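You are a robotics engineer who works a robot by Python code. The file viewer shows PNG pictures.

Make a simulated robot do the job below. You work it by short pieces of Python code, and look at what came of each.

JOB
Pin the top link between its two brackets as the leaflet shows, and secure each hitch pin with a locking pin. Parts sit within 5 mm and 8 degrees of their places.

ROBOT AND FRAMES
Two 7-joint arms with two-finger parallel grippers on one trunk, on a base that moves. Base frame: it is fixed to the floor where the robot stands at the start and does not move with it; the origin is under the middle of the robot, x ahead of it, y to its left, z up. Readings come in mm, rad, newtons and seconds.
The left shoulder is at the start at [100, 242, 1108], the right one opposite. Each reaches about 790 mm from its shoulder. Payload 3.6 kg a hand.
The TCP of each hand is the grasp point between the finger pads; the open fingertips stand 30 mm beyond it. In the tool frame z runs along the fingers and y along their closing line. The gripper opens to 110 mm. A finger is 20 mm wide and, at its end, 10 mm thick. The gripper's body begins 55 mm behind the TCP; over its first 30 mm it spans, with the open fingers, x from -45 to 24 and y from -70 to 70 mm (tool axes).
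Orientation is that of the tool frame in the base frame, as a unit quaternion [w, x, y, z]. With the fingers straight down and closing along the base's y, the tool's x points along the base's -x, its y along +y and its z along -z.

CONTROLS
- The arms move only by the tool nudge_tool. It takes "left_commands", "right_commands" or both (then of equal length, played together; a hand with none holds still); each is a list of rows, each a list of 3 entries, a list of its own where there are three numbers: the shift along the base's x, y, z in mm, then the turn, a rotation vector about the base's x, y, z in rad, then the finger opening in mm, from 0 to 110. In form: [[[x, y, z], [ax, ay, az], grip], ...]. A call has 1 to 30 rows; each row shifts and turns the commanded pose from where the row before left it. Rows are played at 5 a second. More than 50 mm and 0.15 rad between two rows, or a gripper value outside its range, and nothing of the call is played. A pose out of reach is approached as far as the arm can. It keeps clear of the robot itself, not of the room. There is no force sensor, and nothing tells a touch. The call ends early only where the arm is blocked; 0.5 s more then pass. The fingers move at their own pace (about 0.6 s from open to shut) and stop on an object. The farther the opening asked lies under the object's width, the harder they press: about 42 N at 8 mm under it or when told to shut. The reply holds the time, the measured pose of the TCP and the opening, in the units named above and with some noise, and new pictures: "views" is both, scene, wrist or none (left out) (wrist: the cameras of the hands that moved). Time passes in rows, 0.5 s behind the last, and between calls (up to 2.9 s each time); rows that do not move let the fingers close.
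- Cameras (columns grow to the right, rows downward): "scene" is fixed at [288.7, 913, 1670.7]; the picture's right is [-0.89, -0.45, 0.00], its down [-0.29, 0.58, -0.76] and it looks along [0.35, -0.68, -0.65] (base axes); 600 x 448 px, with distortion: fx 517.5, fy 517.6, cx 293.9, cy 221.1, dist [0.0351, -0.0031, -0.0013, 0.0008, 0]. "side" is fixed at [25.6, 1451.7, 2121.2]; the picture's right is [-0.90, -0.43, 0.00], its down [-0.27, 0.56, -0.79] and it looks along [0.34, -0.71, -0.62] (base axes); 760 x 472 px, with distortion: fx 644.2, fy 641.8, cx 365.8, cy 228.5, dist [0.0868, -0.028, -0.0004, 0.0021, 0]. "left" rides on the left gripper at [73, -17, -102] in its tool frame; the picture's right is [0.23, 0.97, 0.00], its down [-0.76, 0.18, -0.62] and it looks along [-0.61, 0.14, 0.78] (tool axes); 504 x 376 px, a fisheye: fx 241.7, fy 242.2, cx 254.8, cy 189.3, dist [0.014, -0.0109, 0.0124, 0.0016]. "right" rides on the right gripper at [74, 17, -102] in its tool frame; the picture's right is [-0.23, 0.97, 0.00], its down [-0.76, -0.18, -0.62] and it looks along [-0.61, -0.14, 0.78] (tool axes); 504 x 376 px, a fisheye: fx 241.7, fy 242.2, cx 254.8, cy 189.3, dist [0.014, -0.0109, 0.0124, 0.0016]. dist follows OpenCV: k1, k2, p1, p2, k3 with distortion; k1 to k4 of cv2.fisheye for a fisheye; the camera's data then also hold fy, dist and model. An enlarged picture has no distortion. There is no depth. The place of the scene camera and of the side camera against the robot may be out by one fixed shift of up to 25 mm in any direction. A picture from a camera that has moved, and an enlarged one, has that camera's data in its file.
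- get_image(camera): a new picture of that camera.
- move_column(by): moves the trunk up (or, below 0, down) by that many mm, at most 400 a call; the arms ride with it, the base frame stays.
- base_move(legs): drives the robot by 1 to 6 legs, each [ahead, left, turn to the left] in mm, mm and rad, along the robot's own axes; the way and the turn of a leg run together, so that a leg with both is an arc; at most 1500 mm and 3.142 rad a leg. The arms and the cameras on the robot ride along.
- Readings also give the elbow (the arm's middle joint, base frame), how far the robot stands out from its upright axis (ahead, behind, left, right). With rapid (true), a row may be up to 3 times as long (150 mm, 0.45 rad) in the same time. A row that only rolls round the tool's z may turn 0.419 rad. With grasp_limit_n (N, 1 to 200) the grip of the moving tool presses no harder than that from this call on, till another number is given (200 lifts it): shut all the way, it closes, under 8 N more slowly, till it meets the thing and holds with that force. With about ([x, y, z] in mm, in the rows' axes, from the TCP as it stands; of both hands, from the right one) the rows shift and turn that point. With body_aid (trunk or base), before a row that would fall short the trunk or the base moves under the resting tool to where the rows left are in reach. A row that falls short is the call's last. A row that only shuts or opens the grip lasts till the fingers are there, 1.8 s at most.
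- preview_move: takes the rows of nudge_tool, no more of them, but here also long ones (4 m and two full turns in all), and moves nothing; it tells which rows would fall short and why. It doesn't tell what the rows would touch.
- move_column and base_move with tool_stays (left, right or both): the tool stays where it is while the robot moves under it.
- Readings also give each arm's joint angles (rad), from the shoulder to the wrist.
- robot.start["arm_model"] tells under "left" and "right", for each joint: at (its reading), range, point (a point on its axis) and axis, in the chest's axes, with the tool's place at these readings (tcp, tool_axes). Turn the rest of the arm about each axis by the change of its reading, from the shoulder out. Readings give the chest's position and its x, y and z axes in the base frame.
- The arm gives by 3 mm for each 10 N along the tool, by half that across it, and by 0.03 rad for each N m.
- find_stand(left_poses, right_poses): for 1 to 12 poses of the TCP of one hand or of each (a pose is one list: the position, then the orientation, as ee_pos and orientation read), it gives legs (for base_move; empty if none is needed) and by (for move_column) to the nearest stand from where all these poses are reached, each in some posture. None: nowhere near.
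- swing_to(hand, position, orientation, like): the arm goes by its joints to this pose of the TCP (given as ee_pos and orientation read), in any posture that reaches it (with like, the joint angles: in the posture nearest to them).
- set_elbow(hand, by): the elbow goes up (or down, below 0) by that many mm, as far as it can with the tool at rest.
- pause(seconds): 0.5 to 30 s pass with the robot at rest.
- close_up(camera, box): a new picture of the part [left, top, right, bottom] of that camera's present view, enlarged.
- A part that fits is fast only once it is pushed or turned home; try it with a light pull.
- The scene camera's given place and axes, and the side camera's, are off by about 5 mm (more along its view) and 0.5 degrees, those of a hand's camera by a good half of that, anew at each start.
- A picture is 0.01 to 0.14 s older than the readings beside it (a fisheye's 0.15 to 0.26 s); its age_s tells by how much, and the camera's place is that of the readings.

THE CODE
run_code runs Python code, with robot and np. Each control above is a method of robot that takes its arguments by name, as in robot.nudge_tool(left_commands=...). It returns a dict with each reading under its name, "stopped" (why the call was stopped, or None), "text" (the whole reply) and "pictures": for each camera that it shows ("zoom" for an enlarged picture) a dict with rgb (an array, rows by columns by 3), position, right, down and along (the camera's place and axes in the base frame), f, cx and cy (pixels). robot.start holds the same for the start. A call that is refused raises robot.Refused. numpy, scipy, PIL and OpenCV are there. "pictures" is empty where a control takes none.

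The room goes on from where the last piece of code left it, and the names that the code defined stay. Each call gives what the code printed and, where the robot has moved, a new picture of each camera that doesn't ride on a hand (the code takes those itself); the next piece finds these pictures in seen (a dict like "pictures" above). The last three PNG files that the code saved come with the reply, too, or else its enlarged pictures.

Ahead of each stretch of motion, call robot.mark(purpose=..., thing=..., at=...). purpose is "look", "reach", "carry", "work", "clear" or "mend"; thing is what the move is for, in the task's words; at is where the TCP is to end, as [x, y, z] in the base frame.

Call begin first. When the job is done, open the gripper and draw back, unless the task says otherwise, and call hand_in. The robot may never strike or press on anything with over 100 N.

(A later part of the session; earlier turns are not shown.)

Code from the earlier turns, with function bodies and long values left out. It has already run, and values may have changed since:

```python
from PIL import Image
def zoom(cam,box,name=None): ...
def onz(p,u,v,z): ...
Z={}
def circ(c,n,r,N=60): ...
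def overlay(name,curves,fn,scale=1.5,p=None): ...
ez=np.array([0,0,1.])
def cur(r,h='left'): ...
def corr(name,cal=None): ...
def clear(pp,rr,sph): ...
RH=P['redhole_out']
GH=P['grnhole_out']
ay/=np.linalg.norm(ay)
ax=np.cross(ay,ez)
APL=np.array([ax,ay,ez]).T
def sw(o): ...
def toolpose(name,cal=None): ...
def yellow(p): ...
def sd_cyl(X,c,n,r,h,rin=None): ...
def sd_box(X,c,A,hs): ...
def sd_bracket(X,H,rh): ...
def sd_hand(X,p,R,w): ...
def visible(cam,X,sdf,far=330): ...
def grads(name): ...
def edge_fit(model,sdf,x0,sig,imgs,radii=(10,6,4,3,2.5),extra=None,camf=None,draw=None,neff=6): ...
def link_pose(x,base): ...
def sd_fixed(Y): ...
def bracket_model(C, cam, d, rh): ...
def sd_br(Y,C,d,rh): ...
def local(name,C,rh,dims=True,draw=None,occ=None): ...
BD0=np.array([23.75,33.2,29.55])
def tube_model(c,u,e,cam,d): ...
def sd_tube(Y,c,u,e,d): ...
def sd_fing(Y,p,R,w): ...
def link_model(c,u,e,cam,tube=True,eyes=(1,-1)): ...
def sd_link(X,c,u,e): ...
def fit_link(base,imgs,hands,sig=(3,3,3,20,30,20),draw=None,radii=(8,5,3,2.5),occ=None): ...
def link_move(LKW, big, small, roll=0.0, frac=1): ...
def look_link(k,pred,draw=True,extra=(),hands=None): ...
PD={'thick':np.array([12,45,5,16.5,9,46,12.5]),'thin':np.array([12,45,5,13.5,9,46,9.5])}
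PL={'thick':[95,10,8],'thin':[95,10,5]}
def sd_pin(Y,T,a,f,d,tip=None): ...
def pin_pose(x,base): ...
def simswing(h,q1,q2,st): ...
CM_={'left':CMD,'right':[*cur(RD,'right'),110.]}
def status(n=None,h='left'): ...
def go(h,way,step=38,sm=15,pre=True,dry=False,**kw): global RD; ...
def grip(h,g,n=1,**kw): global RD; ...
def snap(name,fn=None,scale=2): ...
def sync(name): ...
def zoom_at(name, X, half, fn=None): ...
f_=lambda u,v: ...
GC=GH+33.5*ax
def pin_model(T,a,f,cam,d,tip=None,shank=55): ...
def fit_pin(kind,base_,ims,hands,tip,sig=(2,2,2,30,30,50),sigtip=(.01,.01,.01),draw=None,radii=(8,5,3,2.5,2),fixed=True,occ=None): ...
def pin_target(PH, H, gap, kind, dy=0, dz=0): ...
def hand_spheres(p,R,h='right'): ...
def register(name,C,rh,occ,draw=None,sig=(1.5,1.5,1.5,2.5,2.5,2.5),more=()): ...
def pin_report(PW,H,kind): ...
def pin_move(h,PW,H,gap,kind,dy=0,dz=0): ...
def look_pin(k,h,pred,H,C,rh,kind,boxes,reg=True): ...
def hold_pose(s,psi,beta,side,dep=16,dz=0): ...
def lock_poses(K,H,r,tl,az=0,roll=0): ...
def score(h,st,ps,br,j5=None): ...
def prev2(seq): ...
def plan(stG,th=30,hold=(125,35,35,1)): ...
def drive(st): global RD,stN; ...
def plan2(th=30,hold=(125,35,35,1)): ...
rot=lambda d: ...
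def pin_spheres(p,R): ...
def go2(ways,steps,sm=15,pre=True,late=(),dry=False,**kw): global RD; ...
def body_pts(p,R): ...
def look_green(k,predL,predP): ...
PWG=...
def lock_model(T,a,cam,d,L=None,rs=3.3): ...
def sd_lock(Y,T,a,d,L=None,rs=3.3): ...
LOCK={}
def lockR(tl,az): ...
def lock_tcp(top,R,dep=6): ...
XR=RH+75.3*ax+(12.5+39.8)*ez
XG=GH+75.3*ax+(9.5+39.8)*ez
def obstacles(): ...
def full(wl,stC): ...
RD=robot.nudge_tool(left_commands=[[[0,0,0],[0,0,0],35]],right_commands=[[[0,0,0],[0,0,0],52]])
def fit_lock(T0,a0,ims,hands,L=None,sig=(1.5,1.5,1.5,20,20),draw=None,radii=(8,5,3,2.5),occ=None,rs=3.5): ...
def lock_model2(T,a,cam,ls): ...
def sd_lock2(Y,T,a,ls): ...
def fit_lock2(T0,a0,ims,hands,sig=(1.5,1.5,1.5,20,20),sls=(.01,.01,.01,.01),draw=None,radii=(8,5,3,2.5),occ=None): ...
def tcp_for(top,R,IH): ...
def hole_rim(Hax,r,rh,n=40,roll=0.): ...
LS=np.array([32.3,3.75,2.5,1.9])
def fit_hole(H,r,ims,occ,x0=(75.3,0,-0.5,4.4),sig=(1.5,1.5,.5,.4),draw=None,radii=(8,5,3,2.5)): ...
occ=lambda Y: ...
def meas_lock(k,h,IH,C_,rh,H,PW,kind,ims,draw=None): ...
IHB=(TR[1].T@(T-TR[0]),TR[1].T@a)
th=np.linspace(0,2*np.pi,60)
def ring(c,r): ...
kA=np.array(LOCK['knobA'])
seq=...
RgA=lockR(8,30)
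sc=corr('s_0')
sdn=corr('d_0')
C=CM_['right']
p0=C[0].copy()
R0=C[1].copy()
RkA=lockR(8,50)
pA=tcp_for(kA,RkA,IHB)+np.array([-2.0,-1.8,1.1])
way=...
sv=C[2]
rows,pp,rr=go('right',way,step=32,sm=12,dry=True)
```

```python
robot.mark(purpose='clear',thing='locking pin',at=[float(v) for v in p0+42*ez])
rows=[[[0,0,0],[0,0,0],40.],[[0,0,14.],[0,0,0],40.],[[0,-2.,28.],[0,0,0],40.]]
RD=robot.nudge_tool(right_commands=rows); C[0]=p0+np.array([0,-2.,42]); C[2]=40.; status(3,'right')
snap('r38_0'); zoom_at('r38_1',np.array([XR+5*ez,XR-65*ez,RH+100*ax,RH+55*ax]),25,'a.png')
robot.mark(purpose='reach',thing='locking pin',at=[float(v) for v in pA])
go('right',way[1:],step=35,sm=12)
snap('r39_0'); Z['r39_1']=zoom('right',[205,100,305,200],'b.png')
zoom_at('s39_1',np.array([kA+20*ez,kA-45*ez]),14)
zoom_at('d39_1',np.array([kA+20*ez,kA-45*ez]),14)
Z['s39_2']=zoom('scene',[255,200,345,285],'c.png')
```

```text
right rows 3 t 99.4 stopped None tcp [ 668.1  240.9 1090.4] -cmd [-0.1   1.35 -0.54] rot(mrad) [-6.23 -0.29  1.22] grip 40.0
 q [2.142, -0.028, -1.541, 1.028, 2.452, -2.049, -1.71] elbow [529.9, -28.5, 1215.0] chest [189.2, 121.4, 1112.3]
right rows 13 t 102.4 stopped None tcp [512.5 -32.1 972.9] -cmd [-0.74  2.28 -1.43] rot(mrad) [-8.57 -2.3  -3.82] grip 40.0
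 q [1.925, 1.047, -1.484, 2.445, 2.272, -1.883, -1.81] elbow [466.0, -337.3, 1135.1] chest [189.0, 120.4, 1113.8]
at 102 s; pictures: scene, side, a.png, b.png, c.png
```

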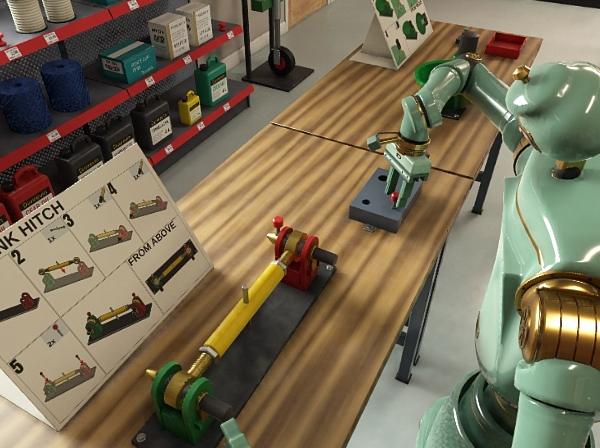

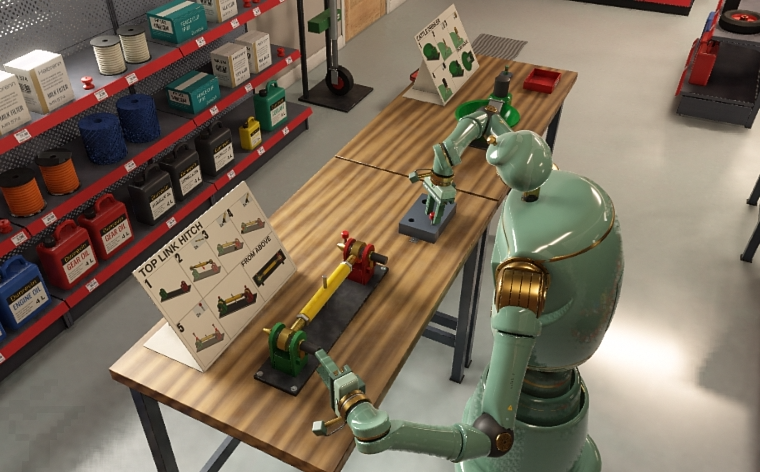

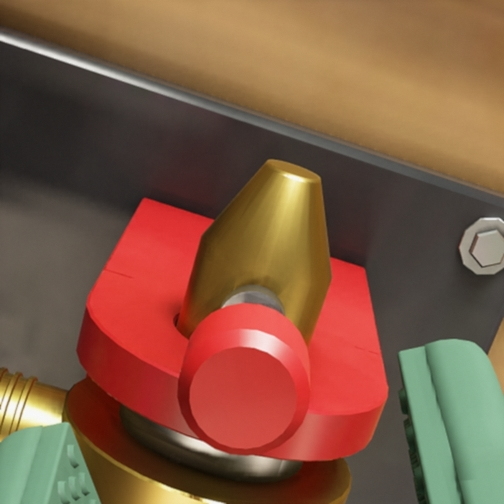

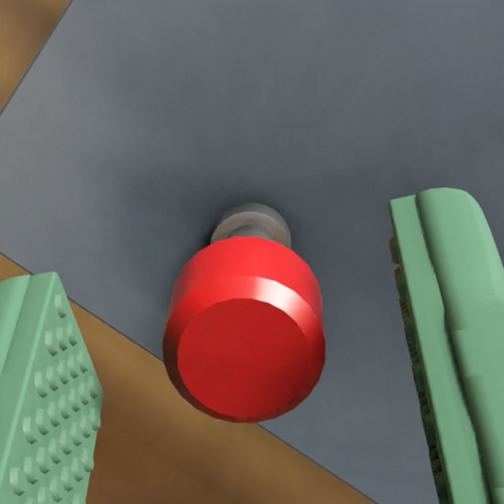

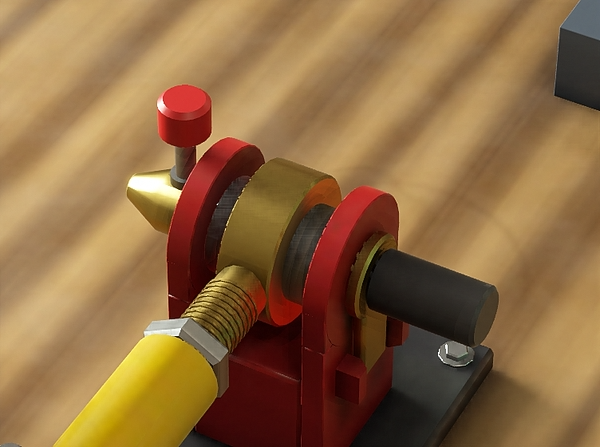

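```python
tp=toolpose('r39_0'); TT=(tp[0],tp[1],40.)
Ta,aa,_=fit_lock2(kA,-ez,['r39_1'],{'right':TT},sig=(3,3,1.0,8,8),radii=(14,8,5,3,2.5),draw={'r39_1':'a.png'})
print(tp[0],Ta,'in hand',tp[1].T@(Ta-tp[0]),tp[1].T@aa,'B was',IHB)
```

```text
{'r39_1': (124, 0.77)}
x [-0.93  0.2  -1.18  1.25  4.81  0.   -0.   -0.    0.  ] sd [0.24 0.15 0.68 3.78 3.59 0.01 0.01 0.01 0.01]
[513.26 -32.07 972.97] [514.61 -31.06 958.12] in hand [-0.37  0.25 14.94] [-0.14 -0.01  0.99] B was (array([-0.77, -0.7 , 13.95]), array([-0.14, -0.  ,  0.99]))
at 102 s; pictures: a.png
```

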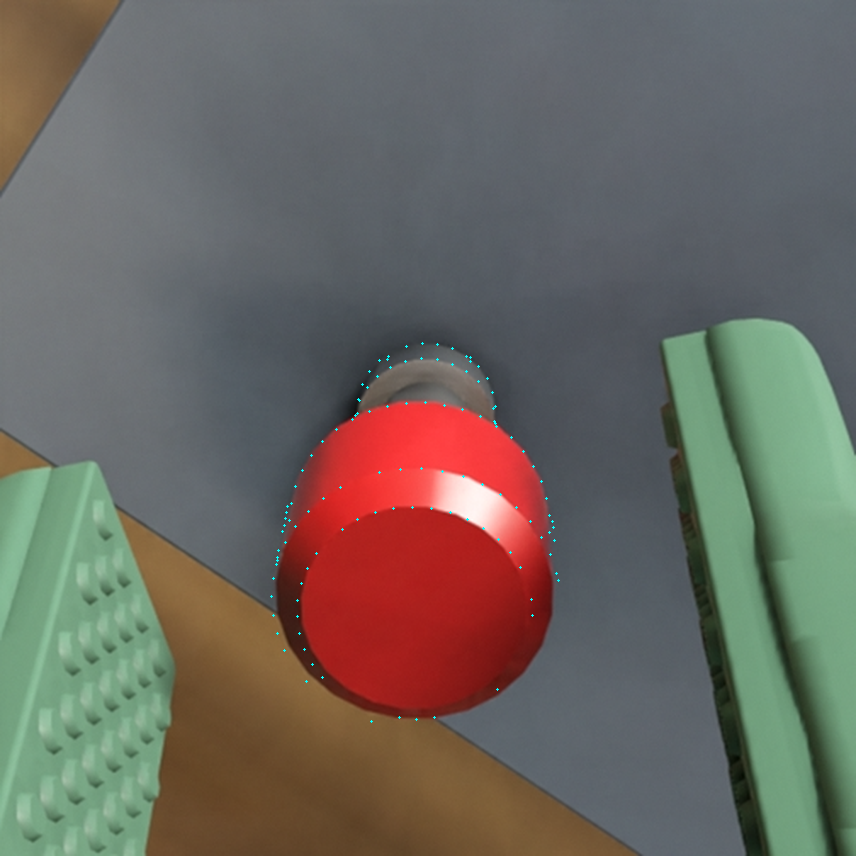

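```python
C=CM_['right']; R0=C[1].copy(); dy=0.7*R0[:,1]
RD=robot.nudge_tool(right_commands=[[[float(v) for v in dy],[0,0,0],26.],[[0,0,0],[0,0,0],0.]]); C[0]=C[0]+dy; C[2]=0.; status(2,'right')
snap('r40_0'); Z['r40_1']=zoom('right',[205,100,305,200],'a.png')
p0=C[0].copy()
way=[(p0+50*ez,R0,0),(np.array([545,15,1125.]),lockR(8,43),0)]
rows,pp,rr=go('right',way,step=28,sm=12,dry=True)
for p in pp: print(p)
```

```text
right rows 2 t 103.4 stopped None tcp [514.5 -33.2 973.5] -cmd [ 0.74  1.65 -0.83] rot(mrad) [-5.93 -3.3  -3.75] grip 18.5
 q [1.923, 1.052, -1.482, 2.445, 2.272, -1.883, -1.815] elbow [465.7, -336.5, 1132.1] chest [189.2, 120.7, 1113.8]
8 every row is in reach
[513.76 -34.85 974.33]
[513.77 -34.85 987.17]
[ 514.06  -34.38 1012.84]
[ 517.96  -28.15 1037.26]
[ 524.7   -17.39 1059.58]
[ 531.58   -6.41 1081.76]
[ 538.46    4.57 1103.93]
[ 542.94   11.71 1118.35]
[ 545.   15. 1125.]
at 103 s; pictures: scene, side, a.png
```

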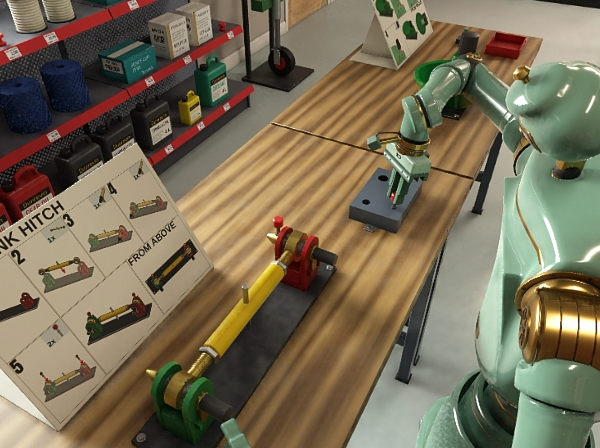

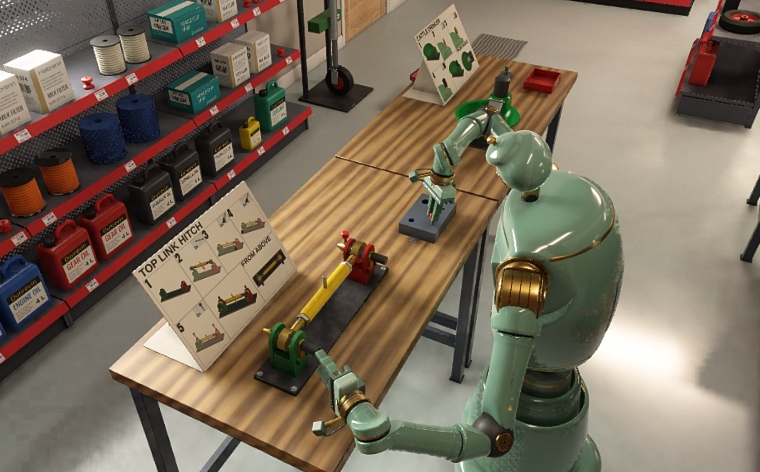

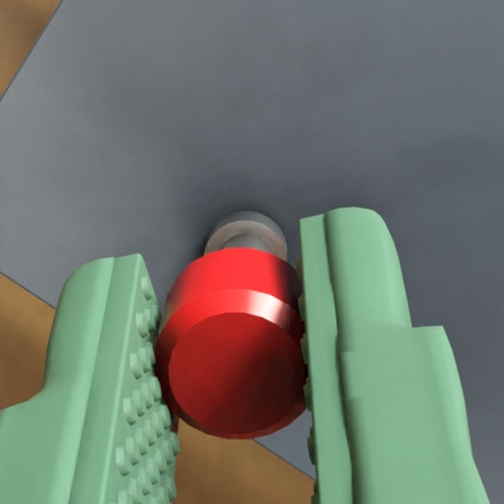

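```python
pGf=tcp_for(XG,RgA,IHB)
robot.mark(purpose='carry',thing='locking pin',at=[float(v) for v in pGf])
way=[(p0+56*ez,R0,0),(np.array([545,15,1130.]),lockR(8,43),0)]
go('right',way,step=26,sm=12)
snap('r41_0'); Z['r41_1']=zoom('right',[205,100,305,200],'a.png')
tp=toolpose('r41_0'); TT=(tp[0],tp[1],18.4); T0=tp[0]+tp[1]@IHB[0]
zoom_at('s41_1',np.array([T0+10*ez,T0-75*ez]),14,'b.png'); zoom_at('d41_1',np.array([T0+10*ez,T0-75*ez]),14)
Ta,aa,_=fit_lock2(T0,tp[1]@IHB[1],['r41_1'],{'right':TT},sig=(2,2,1.5,15,15),radii=(14,8,5,3,2.5),draw={'r41_1':'a.png'})
IHA=(tp[1].T@(Ta-tp[0]),tp[1].T@aa); print(IHA, 'tip',Ta+72.1*aa)
print(cur(RD,'left'))
```

```text
right rows 9 t 105.6 stopped None tcp [ 546.    15.5 1129.8] -cmd [ 1.   0.5 -0.2] rot(mrad) [-4.27 -3.07 -1.03] grip 18.5
 q [2.372, 0.773, -1.499, 2.032, 2.773, -2.098, -1.66] elbow [482.6, -275.8, 1239.6] chest [191.1, 121.8, 1109.9]
{'r41_1': (164, 0.53)}
x [-0.58 -0.24 -0.72  8.94 -4.68 -0.    0.    0.    0.  ] sd [0.23 0.11 0.5  2.13 3.16 0.01 0.01 0.01 0.01]
(array([-1.54, -0.87, 14.58]), array([-0.13, -0.01,  0.99])) tip [ 545.32   16.58 1041.87]
(array([514.2, 646.6, 984.4]), array([[ 0.53, -0.  ,  0.85],
       [ 0.85,  0.  , -0.53],
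       [-0.  ,  1.  ,  0.  ]]))
at 106 s; pictures: scene, side, b.png, a.png
```

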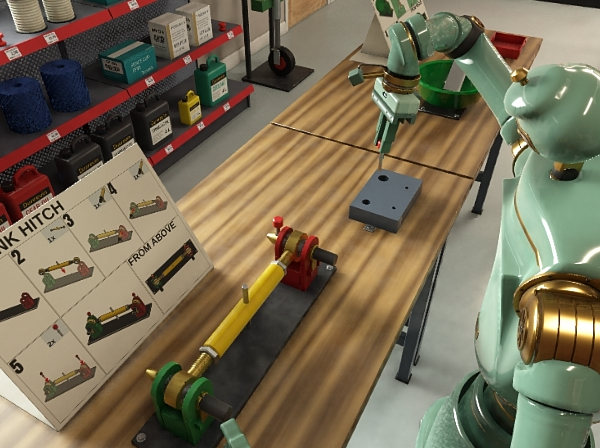

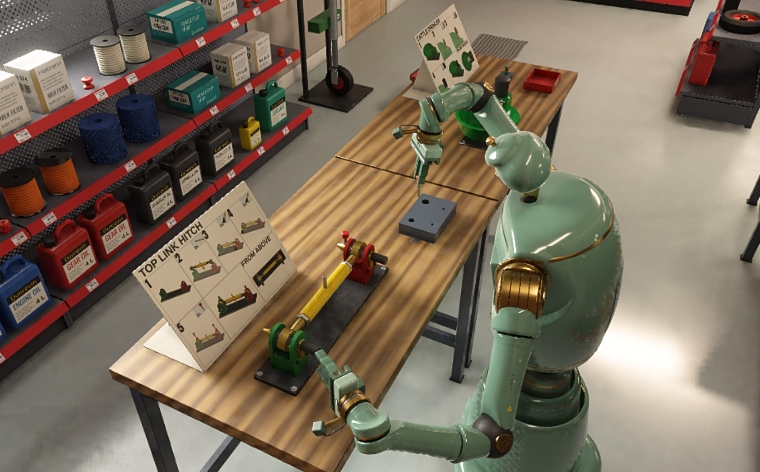

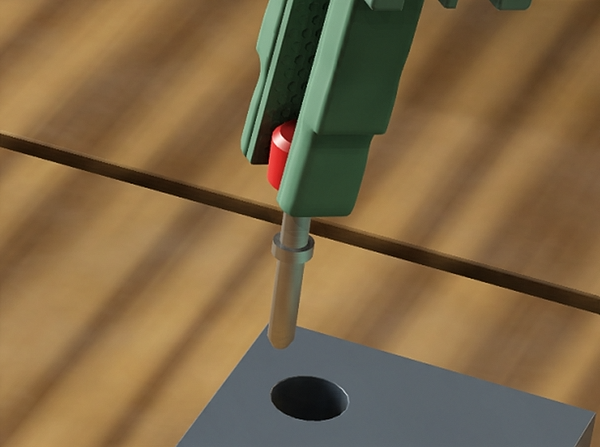

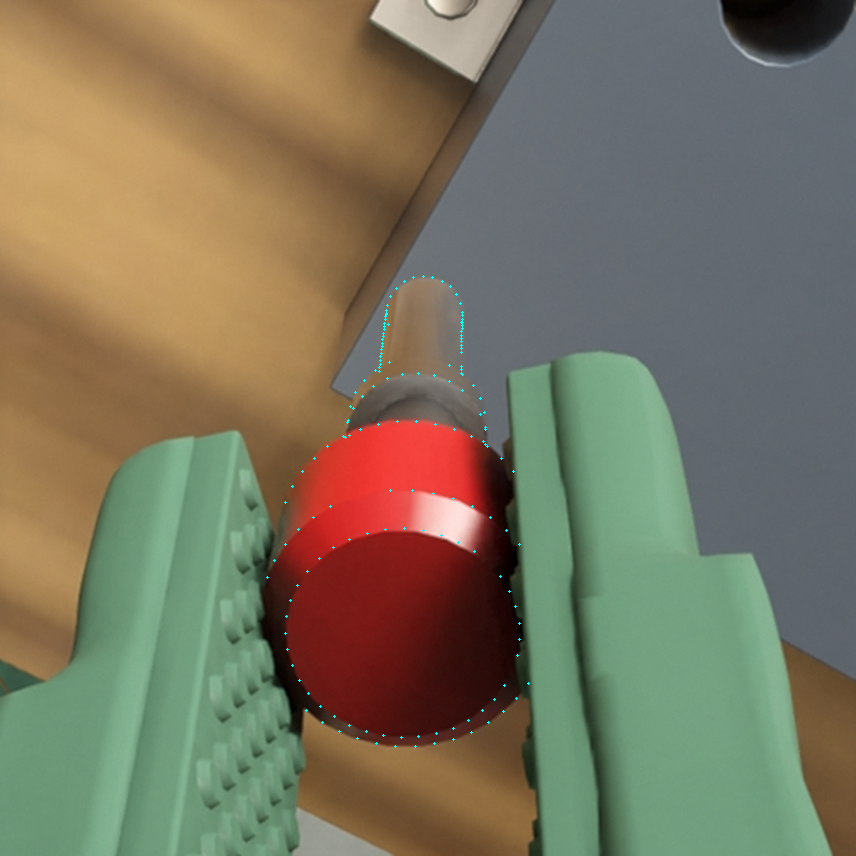

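```python
drive((120,458,0.166))
pH=tcp_for(XG+42*ez,RgA,IHA)+np.array([-1.5,-1.5,0]); print(pH)
way=[(np.array([620,490,1132.]),lockR(8,35),0),(pH+np.array([0,-12,36]),RgA,0),(pH,RgA,0)]
rows,pp,rr=go('right',way,step=32,sm=13,dry=True)
for p,R in zip(pp,rr): print(p,'tip',p+R@(IHA[0]+72.1*IHA[1]))
print(clear(pp,rr,lambda p,R:hand_spheres(p,R,'right')))
```

```text
[66.03492661916775, 342.6993558009719, 0.0]
left rows None t 108.2 stopped None tcp [523.7 996.1 983.9] -cmd [0. 0. 0.] rot(mrad) [0. 0. 0.] grip 43.8
 q [0.166, 0.705, 0.674, 1.689, -1.511, 1.443, 0.077] elbow [152.2, 925.9, 878.4] chest [200.2, 470.7, 1108.9]
right rows None t 108.2 stopped None tcp [ 555.8  364.9 1128.4] -cmd [0. 0. 0.] rot(mrad) [0. 0. 0.] grip 18.5
 q [2.37, 0.775, -1.497, 2.033, 2.772, -2.096, -1.66] elbow [489.8, 72.3, 1237.4] chest [200.2, 470.7, 1108.9]
(120.0, 452.5, 0.16)
[ 679.8   599.84 1086.27]
11 every row is in reach
[ 555.8  364.9 1128.4] tip [ 555.96  366.35 1041.65]
[ 562.77  378.48 1128.79] tip [ 562.92  379.97 1042.04]
[ 576.71  405.64 1129.57] tip [ 576.85  407.21 1042.83]
[ 590.64  432.79 1130.35] tip [ 590.78  434.44 1043.61]
[ 604.58  459.95 1131.13] tip [ 604.72  461.68 1044.39]
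[ 618.76  486.99 1131.51] tip [ 618.91  488.78 1044.77]
[ 634.22  513.25 1129.68] tip [ 634.4   515.05 1042.94]
[ 650.08  539.21 1127.11] tip [ 650.3   541.01 1040.36]
[ 665.93  565.17 1124.44] tip [ 666.19  566.97 1037.7 ]
[ 678.65  589.08 1113.08] tip [ 678.95  590.87 1026.34]
[ 679.77  596.9  1094.94] tip [ 680.07  598.69 1008.2 ]
[ 679.8   599.84 1086.27] tip [680.1  601.63 999.53]
{'red': 113, 'grn': 42, 'block': 358, 'leaf': 151, 'table': 171, 'redpin': 128, 'link': 60, 'bar': 64, 'grnpin': 58}
at 108 s; pictures: scene, side
```

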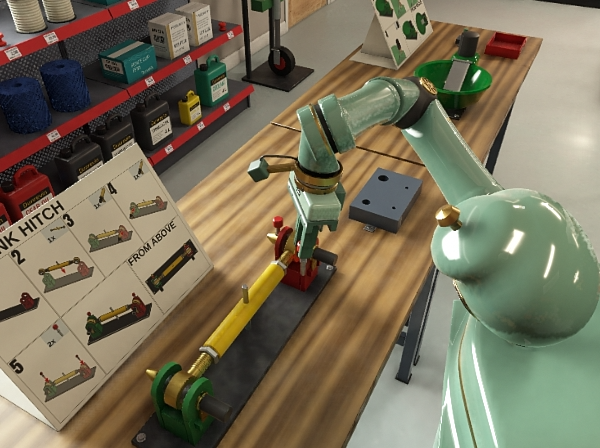

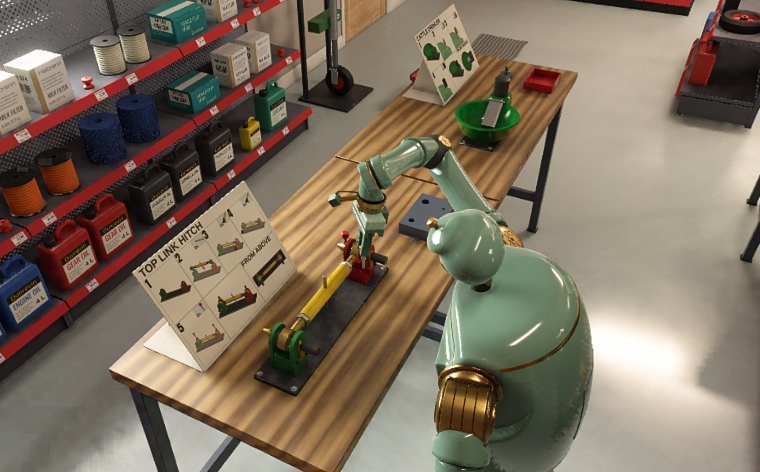

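```python
snap('r42_0','a.png')
tp=toolpose('r42_0'); TT=(tp[0],tp[1],18.4); T0=tp[0]+tp[1]@IHA[0]; print(tp[0],cur(RD,'right')[0],T0)
zoom_at('s42_1',np.array([T0+10*ez,T0-75*ez]),14); zoom_at('d42_1',np.array([T0+10*ez,T0-75*ez]),14)
aa=tp[1]@IHA[1]
cv=[np.array([T0+15*aa,T0+72.1*aa]),ring(T0+39.8*aa,5.9),ring(T0+35.9*aa,5.9)]
overlay('s42_1',cv,'b.png'); overlay('d42_1',cv,'c.png')
overlay('r42_0',[circ(GH+66.7*ax,ax,30) if False else np.array([GH+66.7*ax+30*(np.cos(t)*ay+np.sin(t)*ez) for t in th]),np.array([RH+66.7*ax+30*(np.cos(t)*ay+np.sin(t)*ez) for t in th]),np.array([RH+30*(np.cos(t)*ay+np.sin(t)*ez) for t in th]),np.array([GH+30*(np.cos(t)*ay+np.sin(t)*ez) for t in th])],'a.png',2)
```

```text
[ 555.54  364.06 1129.59] [ 555.8  364.9 1128.4] [ 555.37  364.97 1114.94]
at 108 s; pictures: b.png, c.png, a.png
```

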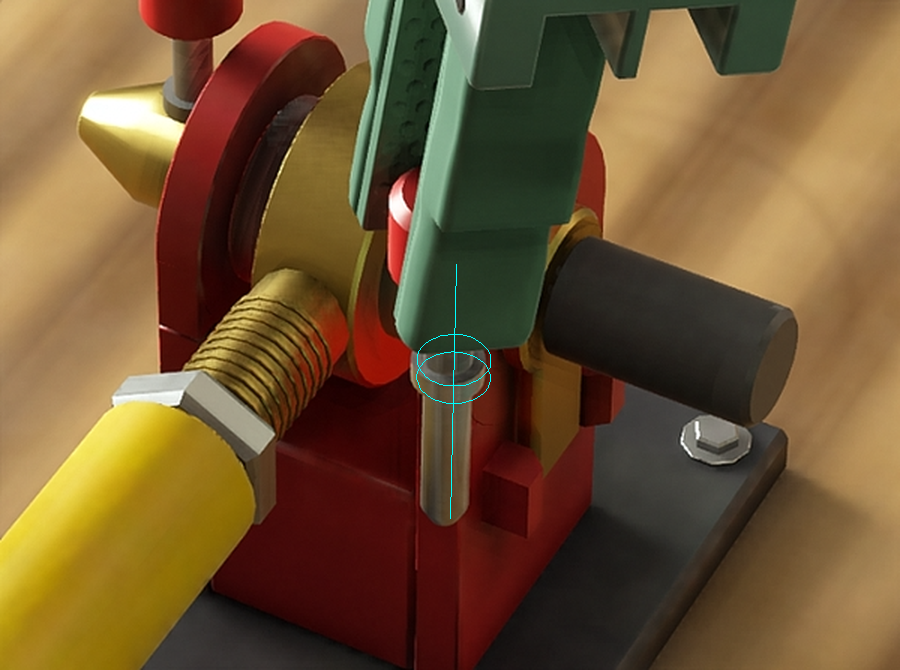

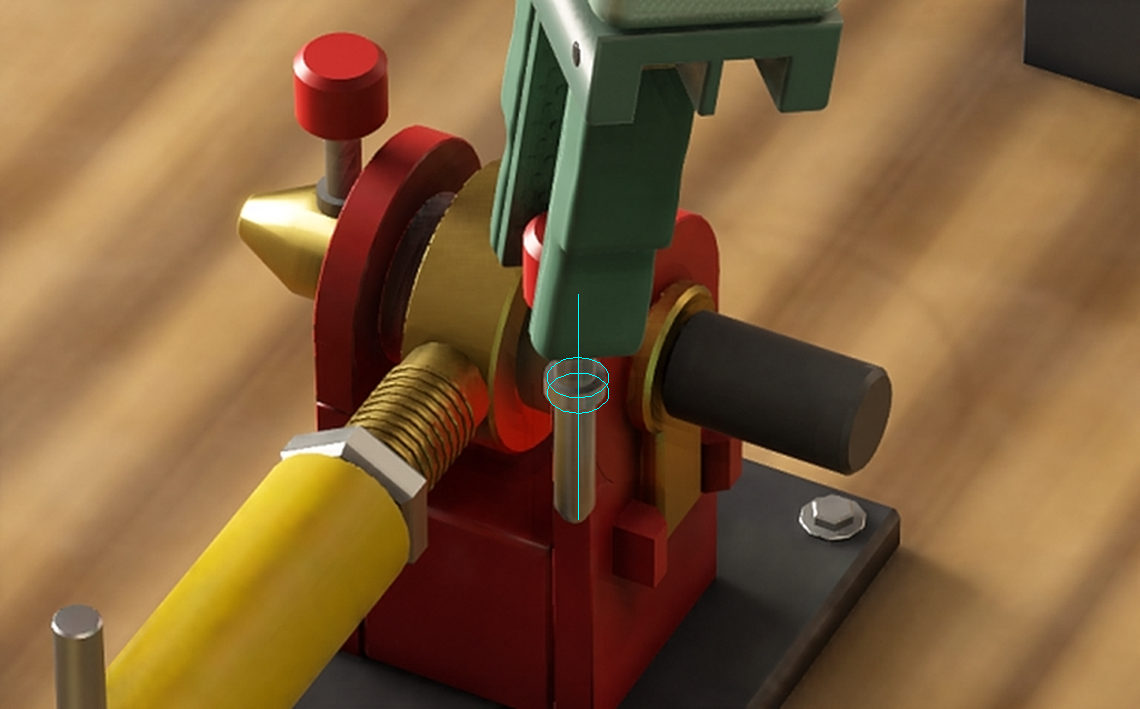

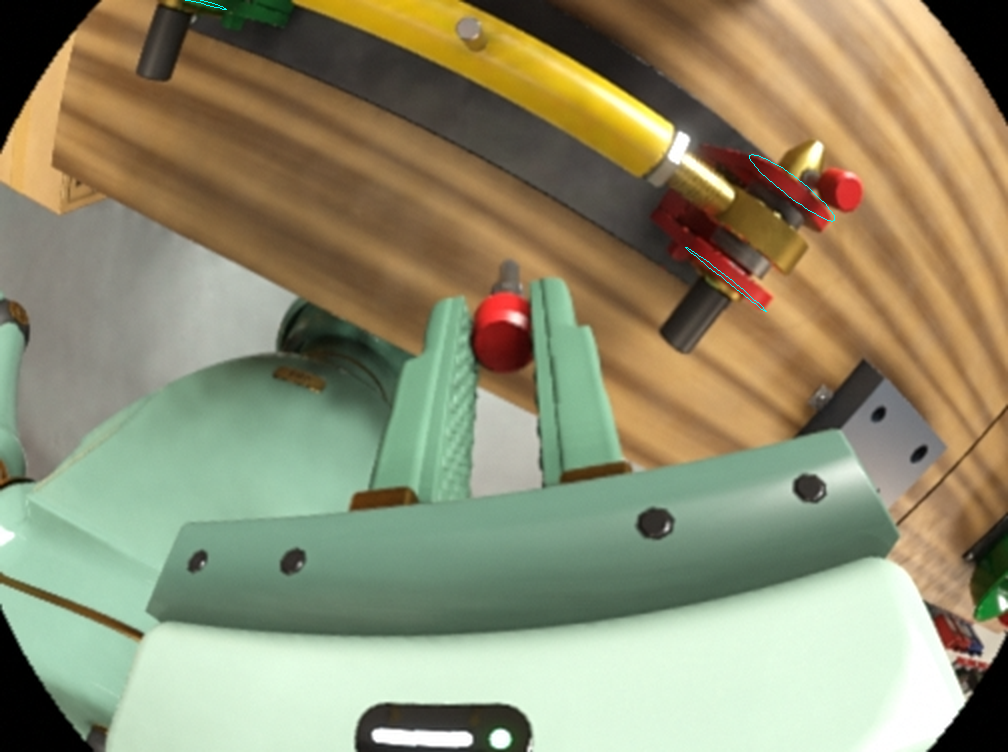

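```python
pH=tcp_for(XG+42*ez,RgA,IHA)+np.array([-0.7,-0.8,0])
way=[(np.array([620,490,1133.]),lockR(8,35),0),(pH+np.array([0,-12,37]),RgA,0),(pH,RgA,0)]
print(prev2([(None,{'right':w[:2]}) for w in way]+[(None,{'right':(pH-52*ez,RgA)}),(None,{'right':(pH+10*ez,RgA)})]))
go('right',way,step=32,sm=13)
snap('r43_0')
Hg=GH+75.3*ax+9*ez
print(zoom_at('r43_1',np.array([XG+30*ez,XG-55*ez,GH+100*ax,GH+55*ax]),24,'a.png'))
print(zoom_at('r43_2',np.array([Hg,Hg+25*ez]),14,'b.png'))
print(zoom_at('s43_2',np.array([Hg-5*ez,Hg+40*ez]),16,'c.png'))
print(zoom_at('d43_2',np.array([Hg,Hg+40*ez]),12))
T,a,TR=meas_lock(43,'right',IHA,GC,10.4,GH,PWG,'thin',['r43_1','s43_2','d43_2'])
```

```text
every row is in reach
right rows 11 t 111.0 stopped None tcp [ 680.7  599.2 1085.9] -cmd [ 0.1  -1.34 -0.37] rot(mrad) [-1.04  3.07  3.6 ] grip 18.5
 q [2.149, -0.072, -1.569, 0.965, 2.457, -2.018, -1.752] elbow [535.5, 330.8, 1213.6] chest [198.3, 469.3, 1111.6]
[223, 76, 286, 186]
[238, 114, 267, 151]
[138, 342, 175, 392]
[258, 306, 284, 342]
{'r43_1': (70, 0.45)}
nuisance r43 [ 0.09 -1.08  0.29 -0.18 -0.41  0.25] [0.59 0.51 0.77 2.05 2.25 2.43]
{'r43_1': (150, 0.57), 's43_2': (86, 1.42), 'd43_2': (108, 0.87)}
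x [ 0.06  0.01  0.25 -0.72 -6.59  0.    0.   -0.    0.  ] sd [0.08 0.07 0.15 1.77 2.46 0.01 0.01 0.01 0.01]
pred top [75.06 -2.89 92.15] top [75.07 -2.87 92.4 ] collar [75.42 -2.5  52.61] tip [75.7  -2.21 20.31] in hand [-1.49 -0.88 14.33] [-0.13 -0.    0.99]
at 111 s; pictures: scene, side, a.png, b.png, c.png
```

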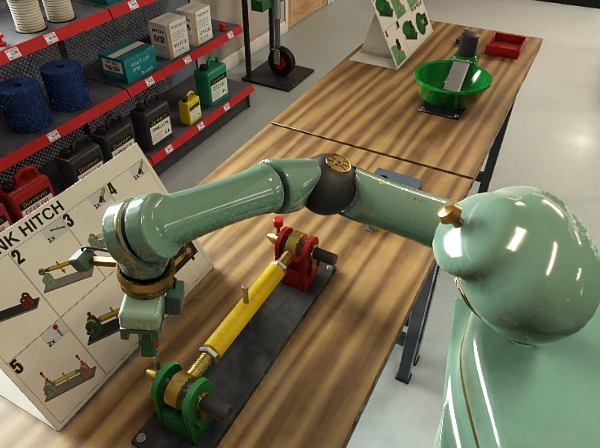

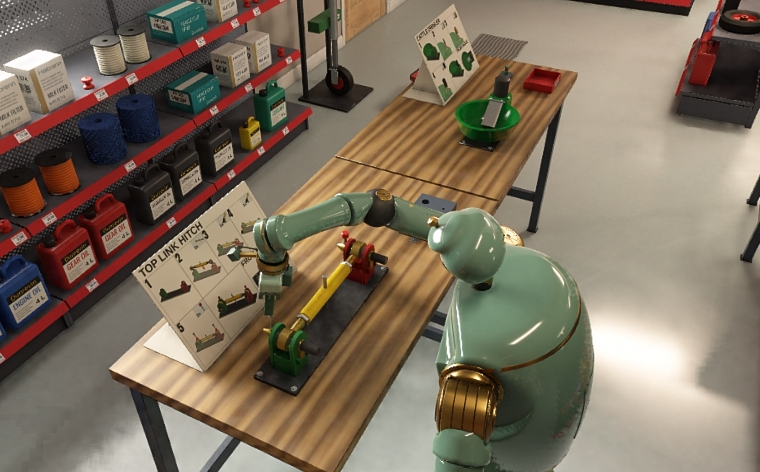

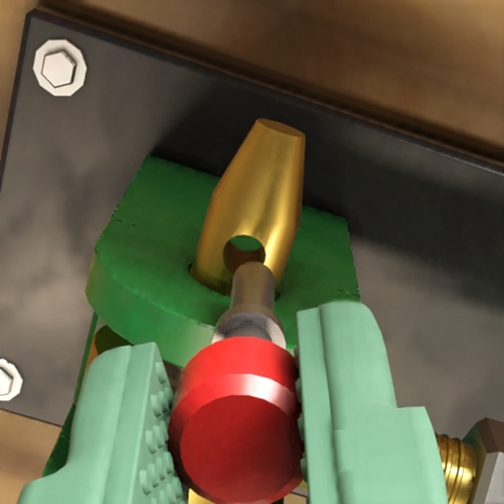

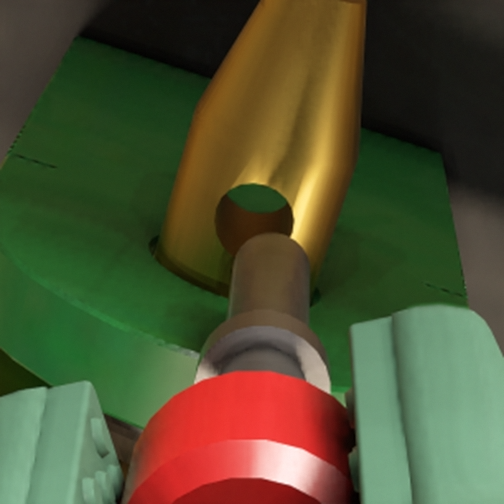

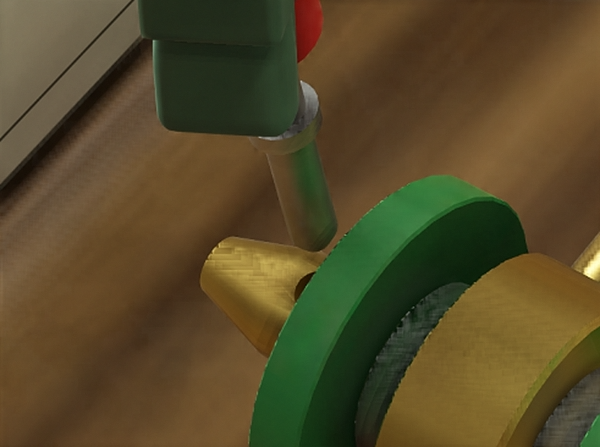

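```python
occ=lambda Y:np.minimum(np.minimum(sd_fing(Y,*TR),sd_lock2(Y,T,a,LS+np.array([.3,.4,0,.4]))),sd_br(Y,GC,BD0,10.4))
xg=fit_hole(GH,9.46,['r43_2','s43_2','d43_2'],occ,x0=(75.3,0,-0.9,4.3),sig=(1.5,1.5,.4,.2),draw={'r43_2':'a.png','d43_2':'b.png'})
Z['r43_3']=Z['r43_2']
T,a,_=fit_lock2(T,a,['r43_1','r43_2','s43_2','d43_2'],{'right':TR},occ=lambda Y:sd_pin(Y,*PWG,PD['thin'],PL['thin']),draw={'s43_2':'c.png'})
print('tip',APL.T@(T+72.1*a-GH),APL.T@a)
pin_report(PWG,GH,'thin')
```

```text
{'r43_2': (58, 0.22), 's43_2': (25, 0.79), 'd43_2': (28, 0.99)}
hole [75.2  -0.05 -0.37  4.3 ] [0.07 0.06 0.14 0.05]
{'r43_1': (150, 0.56), 'r43_2': (102, 0.8), 's43_2': (84, 1.15), 'd43_2': (107, 0.68)}
x [-0.01 -0.01  0.08 -0.42  2.55  0.    0.   -0.    0.  ] sd [0.06 0.05 0.12 1.31 1.64 0.01 0.01 0.01 0.01]
tip [75.53 -2.25 20.39] [ 0.01  0.01 -1.  ]
collar [-0.89  0.5  -0.07] tip [97.6   1.25  0.35] flag roll(mrad) 8
at 111 s; pictures: a.png, b.png, c.png
```

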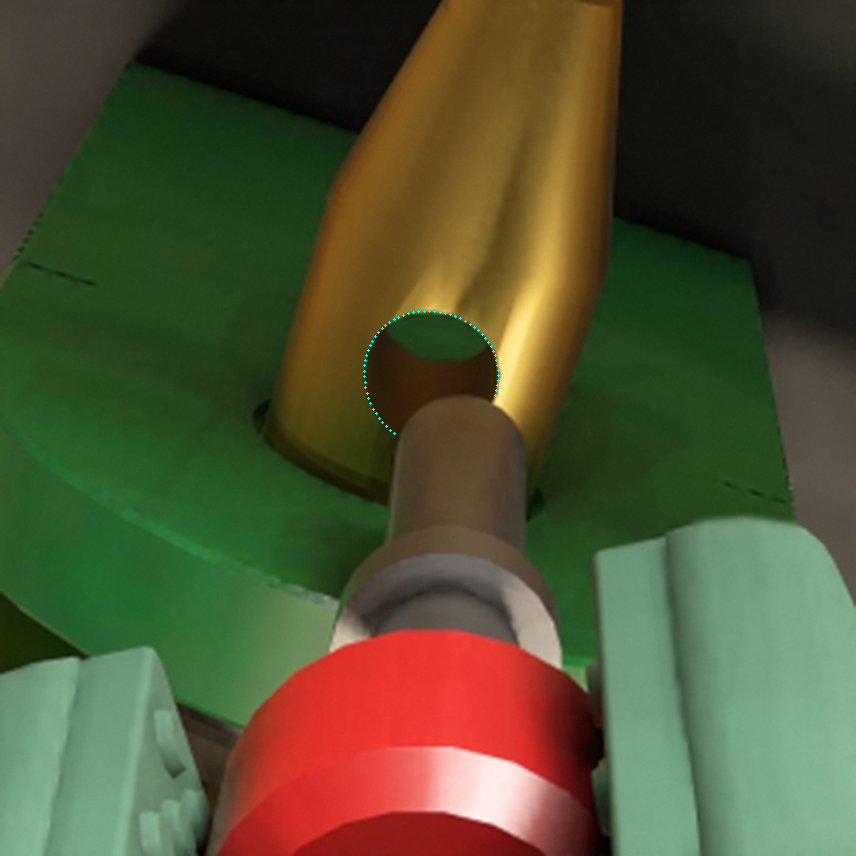

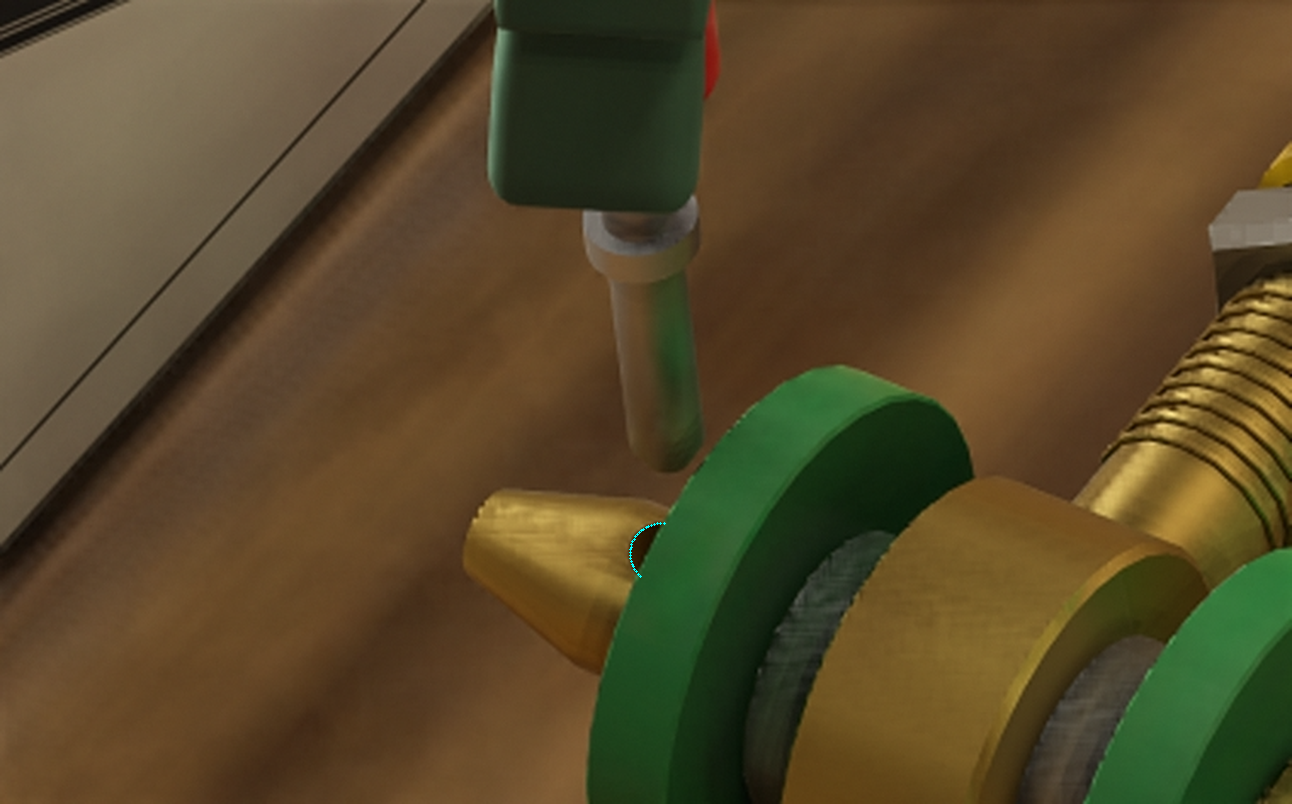

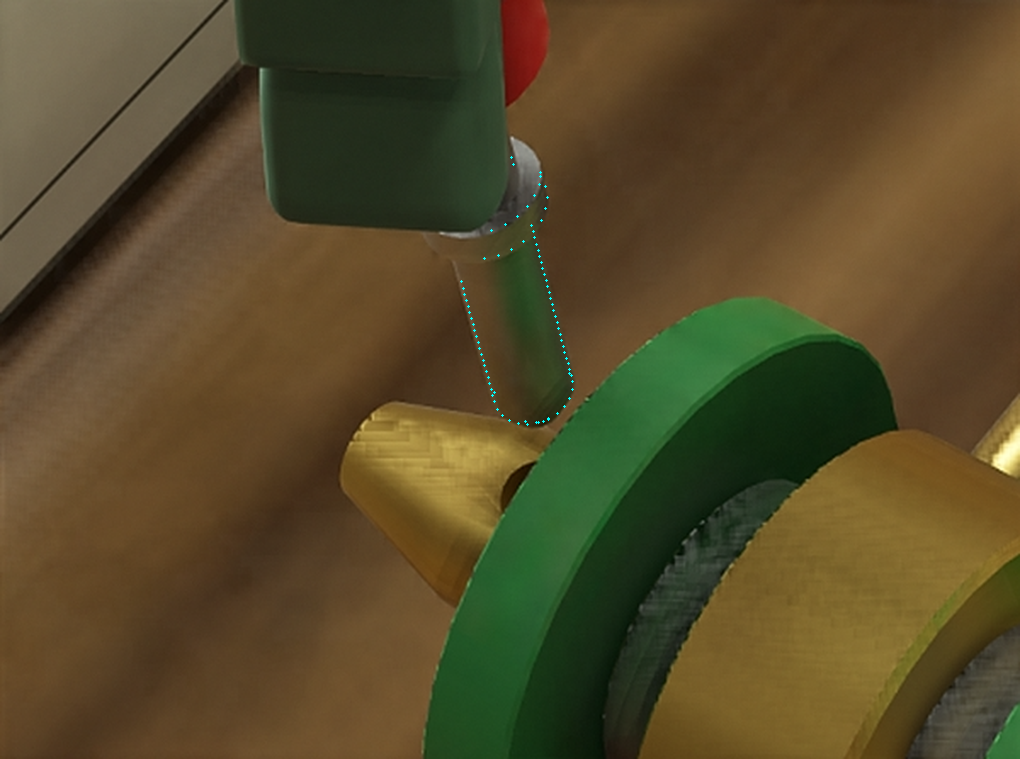

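```python
IHA=(TR[1].T@(T-TR[0]),TR[1].T@a)
C=CM_['right']; p0=C[0].copy(); R0=C[1].copy()
d=-0.2*ax+2.2*ay
go('right',[(p0+d-6*ez,R0,0),(p0+d-18*ez,R0,0)],step=5,sm=1)
snap('r44_0')
zoom_at('r44_1',np.array([XG+20*ez,XG-55*ez,GH+100*ax,GH+55*ax]),24,'a.png')
zoom_at('s44_2',np.array([Hg-5*ez,Hg+40*ez]),16)
zoom_at('d44_2',np.array([Hg,Hg+40*ez]),12,'b.png')
T,a,TR=meas_lock(44,'right',IHA,GC,10.4,GH,PWG,'thin',['r44_1','s44_2','d44_2'])
```

```text
right rows 5 t 112.3 stopped None tcp [ 679.7  601.1 1069. ] -cmd [-0.77 -1.64  0.73] rot(mrad) [5.73 0.66 3.94] grip 18.5
 q [2.115, -0.059, -1.571, 1.007, 2.41, -1.977, -1.747] elbow [539.6, 327.8, 1204.9] chest [198.4, 469.4, 1111.6]
{'r44_1': (38, 0.27)}
nuisance r44 [-0.84 -1.39  0.3  -0.98  0.5   0.28] [0.63 0.49 1.22 2.1  2.33 2.47]
{'r44_1': (158, 0.71), 's44_2': (36, 0.28), 'd44_2': (58, 0.72)}
x [ 0.78  0.03  1.82  0.95 -1.61  0.    0.   -0.    0.  ] sd [0.08 0.06 0.17 1.88 2.77 0.01 0.01 0.01 0.01]
pred top [73.47 -1.03 73.57] top [74.24 -0.98 75.39] collar [74.59 -0.41 35.6 ] tip [74.87  0.05  3.3 ] in hand [-0.53 -0.53 12.54] [-0.13 -0.    0.99]
at 112 s; pictures: scene, side, a.png, b.png
```

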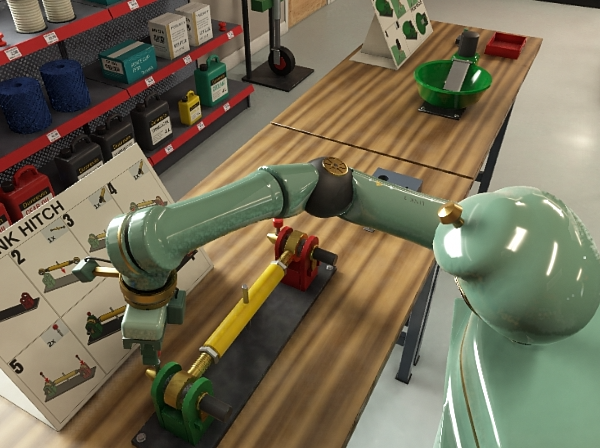

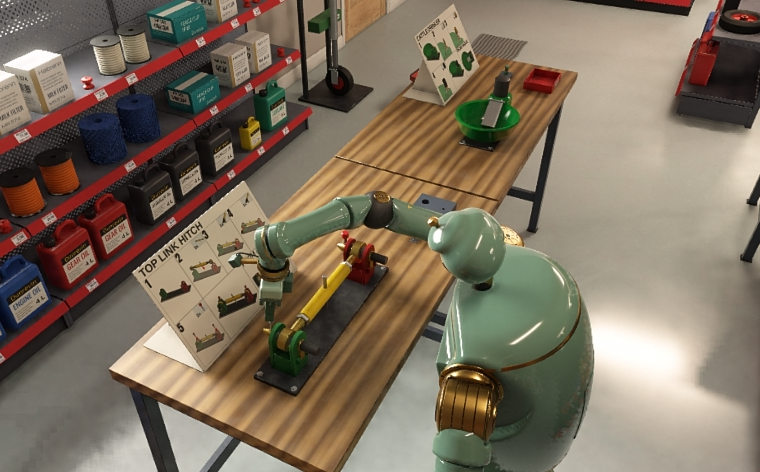

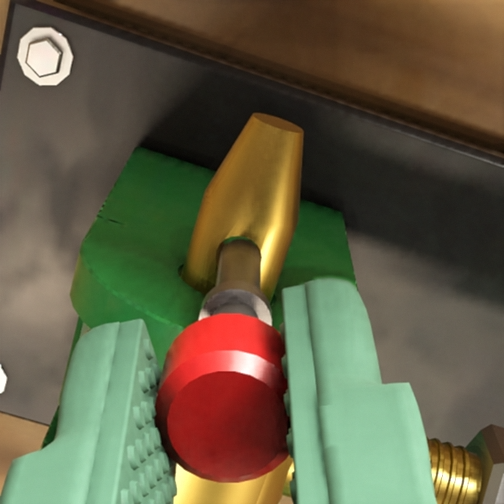

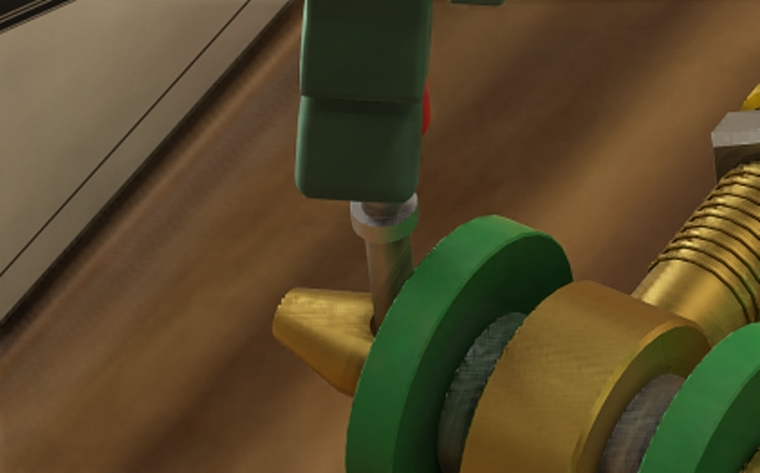

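```python
Z['r44_3']=zoom('right',[205,100,305,200])
im=np.hstack([Z['r41_1']['rgb'],Z['r44_3']['rgb']]); Image.fromarray(im).save('a.png')
def knobbox(n):
    r=Z[n]['rgb'].astype(int); m=(r[...,0]>70)&(r[...,0]>2.2*r[...,1]); m[:200]=False; ys,xs=np.where(m); return xs.min(),xs.max(),ys.min(),ys.max(),xs.mean(),ys.mean()
print(knobbox('r41_1'),knobbox('r44_3'))
```

```text
(np.int64(162), np.int64(289), np.int64(247), np.int64(437), np.float64(221.7236667299298), np.float64(333.8241285506421)) (np.int64(159), np.int64(304), np.int64(247), np.int64(436), np.float64(227.56409847397245), np.float64(342.6333811878556))
at 112 s; pictures: a.png
```

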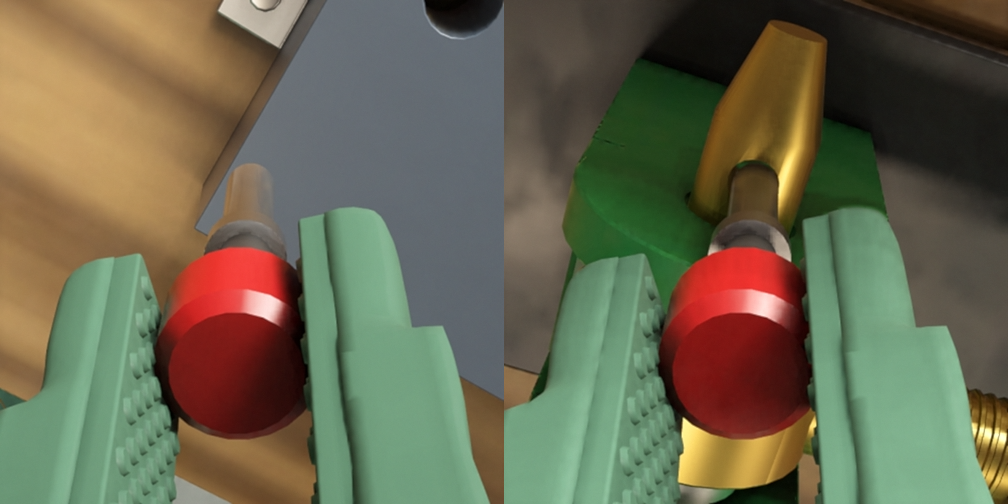

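```python
C=CM_['right']; p0=C[0].copy(); R0=C[1].copy()
robot.mark(purpose='work',thing='locking pin',at=[float(v) for v in p0-27*ez])
d=0.5*ax+0.9*ay
go('right',[(p0+d-8*ez,R0,0),(p0+d-31.5*ez,R0,0)],step=6,sm=1)
snap('r45_0')
zoom_at('r45_1',np.array([XG+5*ez,XG-65*ez,GH+100*ax,GH+55*ax]),27)
zoom_at('r45_2',np.array([Hg,Hg+25*ez]),14)
zoom_at('s45_2',np.array([Hg-5*ez,Hg+20*ez]),16)
zoom_at('d45_2',np.array([Hg,Hg+20*ez]),10)
T,a,TR=meas_lock(45,'right',IHA,GC,10.4,GH,PWG,'thin',['r45_1'])
cg=GH+75.1*ax
overlay('d45_2',[ring(cg+8.8*ez,5.9),ring(cg+12.7*ez,5.9)],'a.png',1.4)
overlay('s45_2',[ring(cg+8.8*ez,5.9),ring(cg+12.7*ez,5.9)],'b.png',1.7)
overlay('r45_2',[ring(cg+8.8*ez,5.9),ring(cg+12.7*ez,5.9)],'c.png',1.7)
```

```text
right rows 7 t 113.9 stopped None tcp [ 681.1  601.6 1042.5] -cmd [ 0.1  -2.03  5.73] rot(mrad) [5.73 0.66 3.94] grip 18.5
 q [2.065, -0.045, -1.576, 1.051, 2.342, -1.929, -1.747] elbow [546.7, 326.5, 1192.4] chest [199.0, 469.2, 1114.0]
{'r45_1': (30, 0.22)}
nuisance r45 [ 0.63 -0.8   0.01 -0.4  -0.34  0.13] [0.63 0.45 0.92 2.13 2.36 2.46]
{'r45_1': (108, 0.45)}
x [-0.08  0.04 -0.35  1.5  -1.08  0.    0.    0.    0.  ] sd [0.27 0.09 0.57 5.   6.11 0.01 0.01 0.01 0.01]
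pred top [74.06 -0.38 47.06] top [73.96 -0.36 46.71] collar [74.31  0.24  6.92] tip [ 74.59   0.72 -25.38] in hand [-1.59 -0.93 14.59] [-0.13 -0.01  0.99]
at 114 s; pictures: scene, side, a.png, b.png, c.png
```

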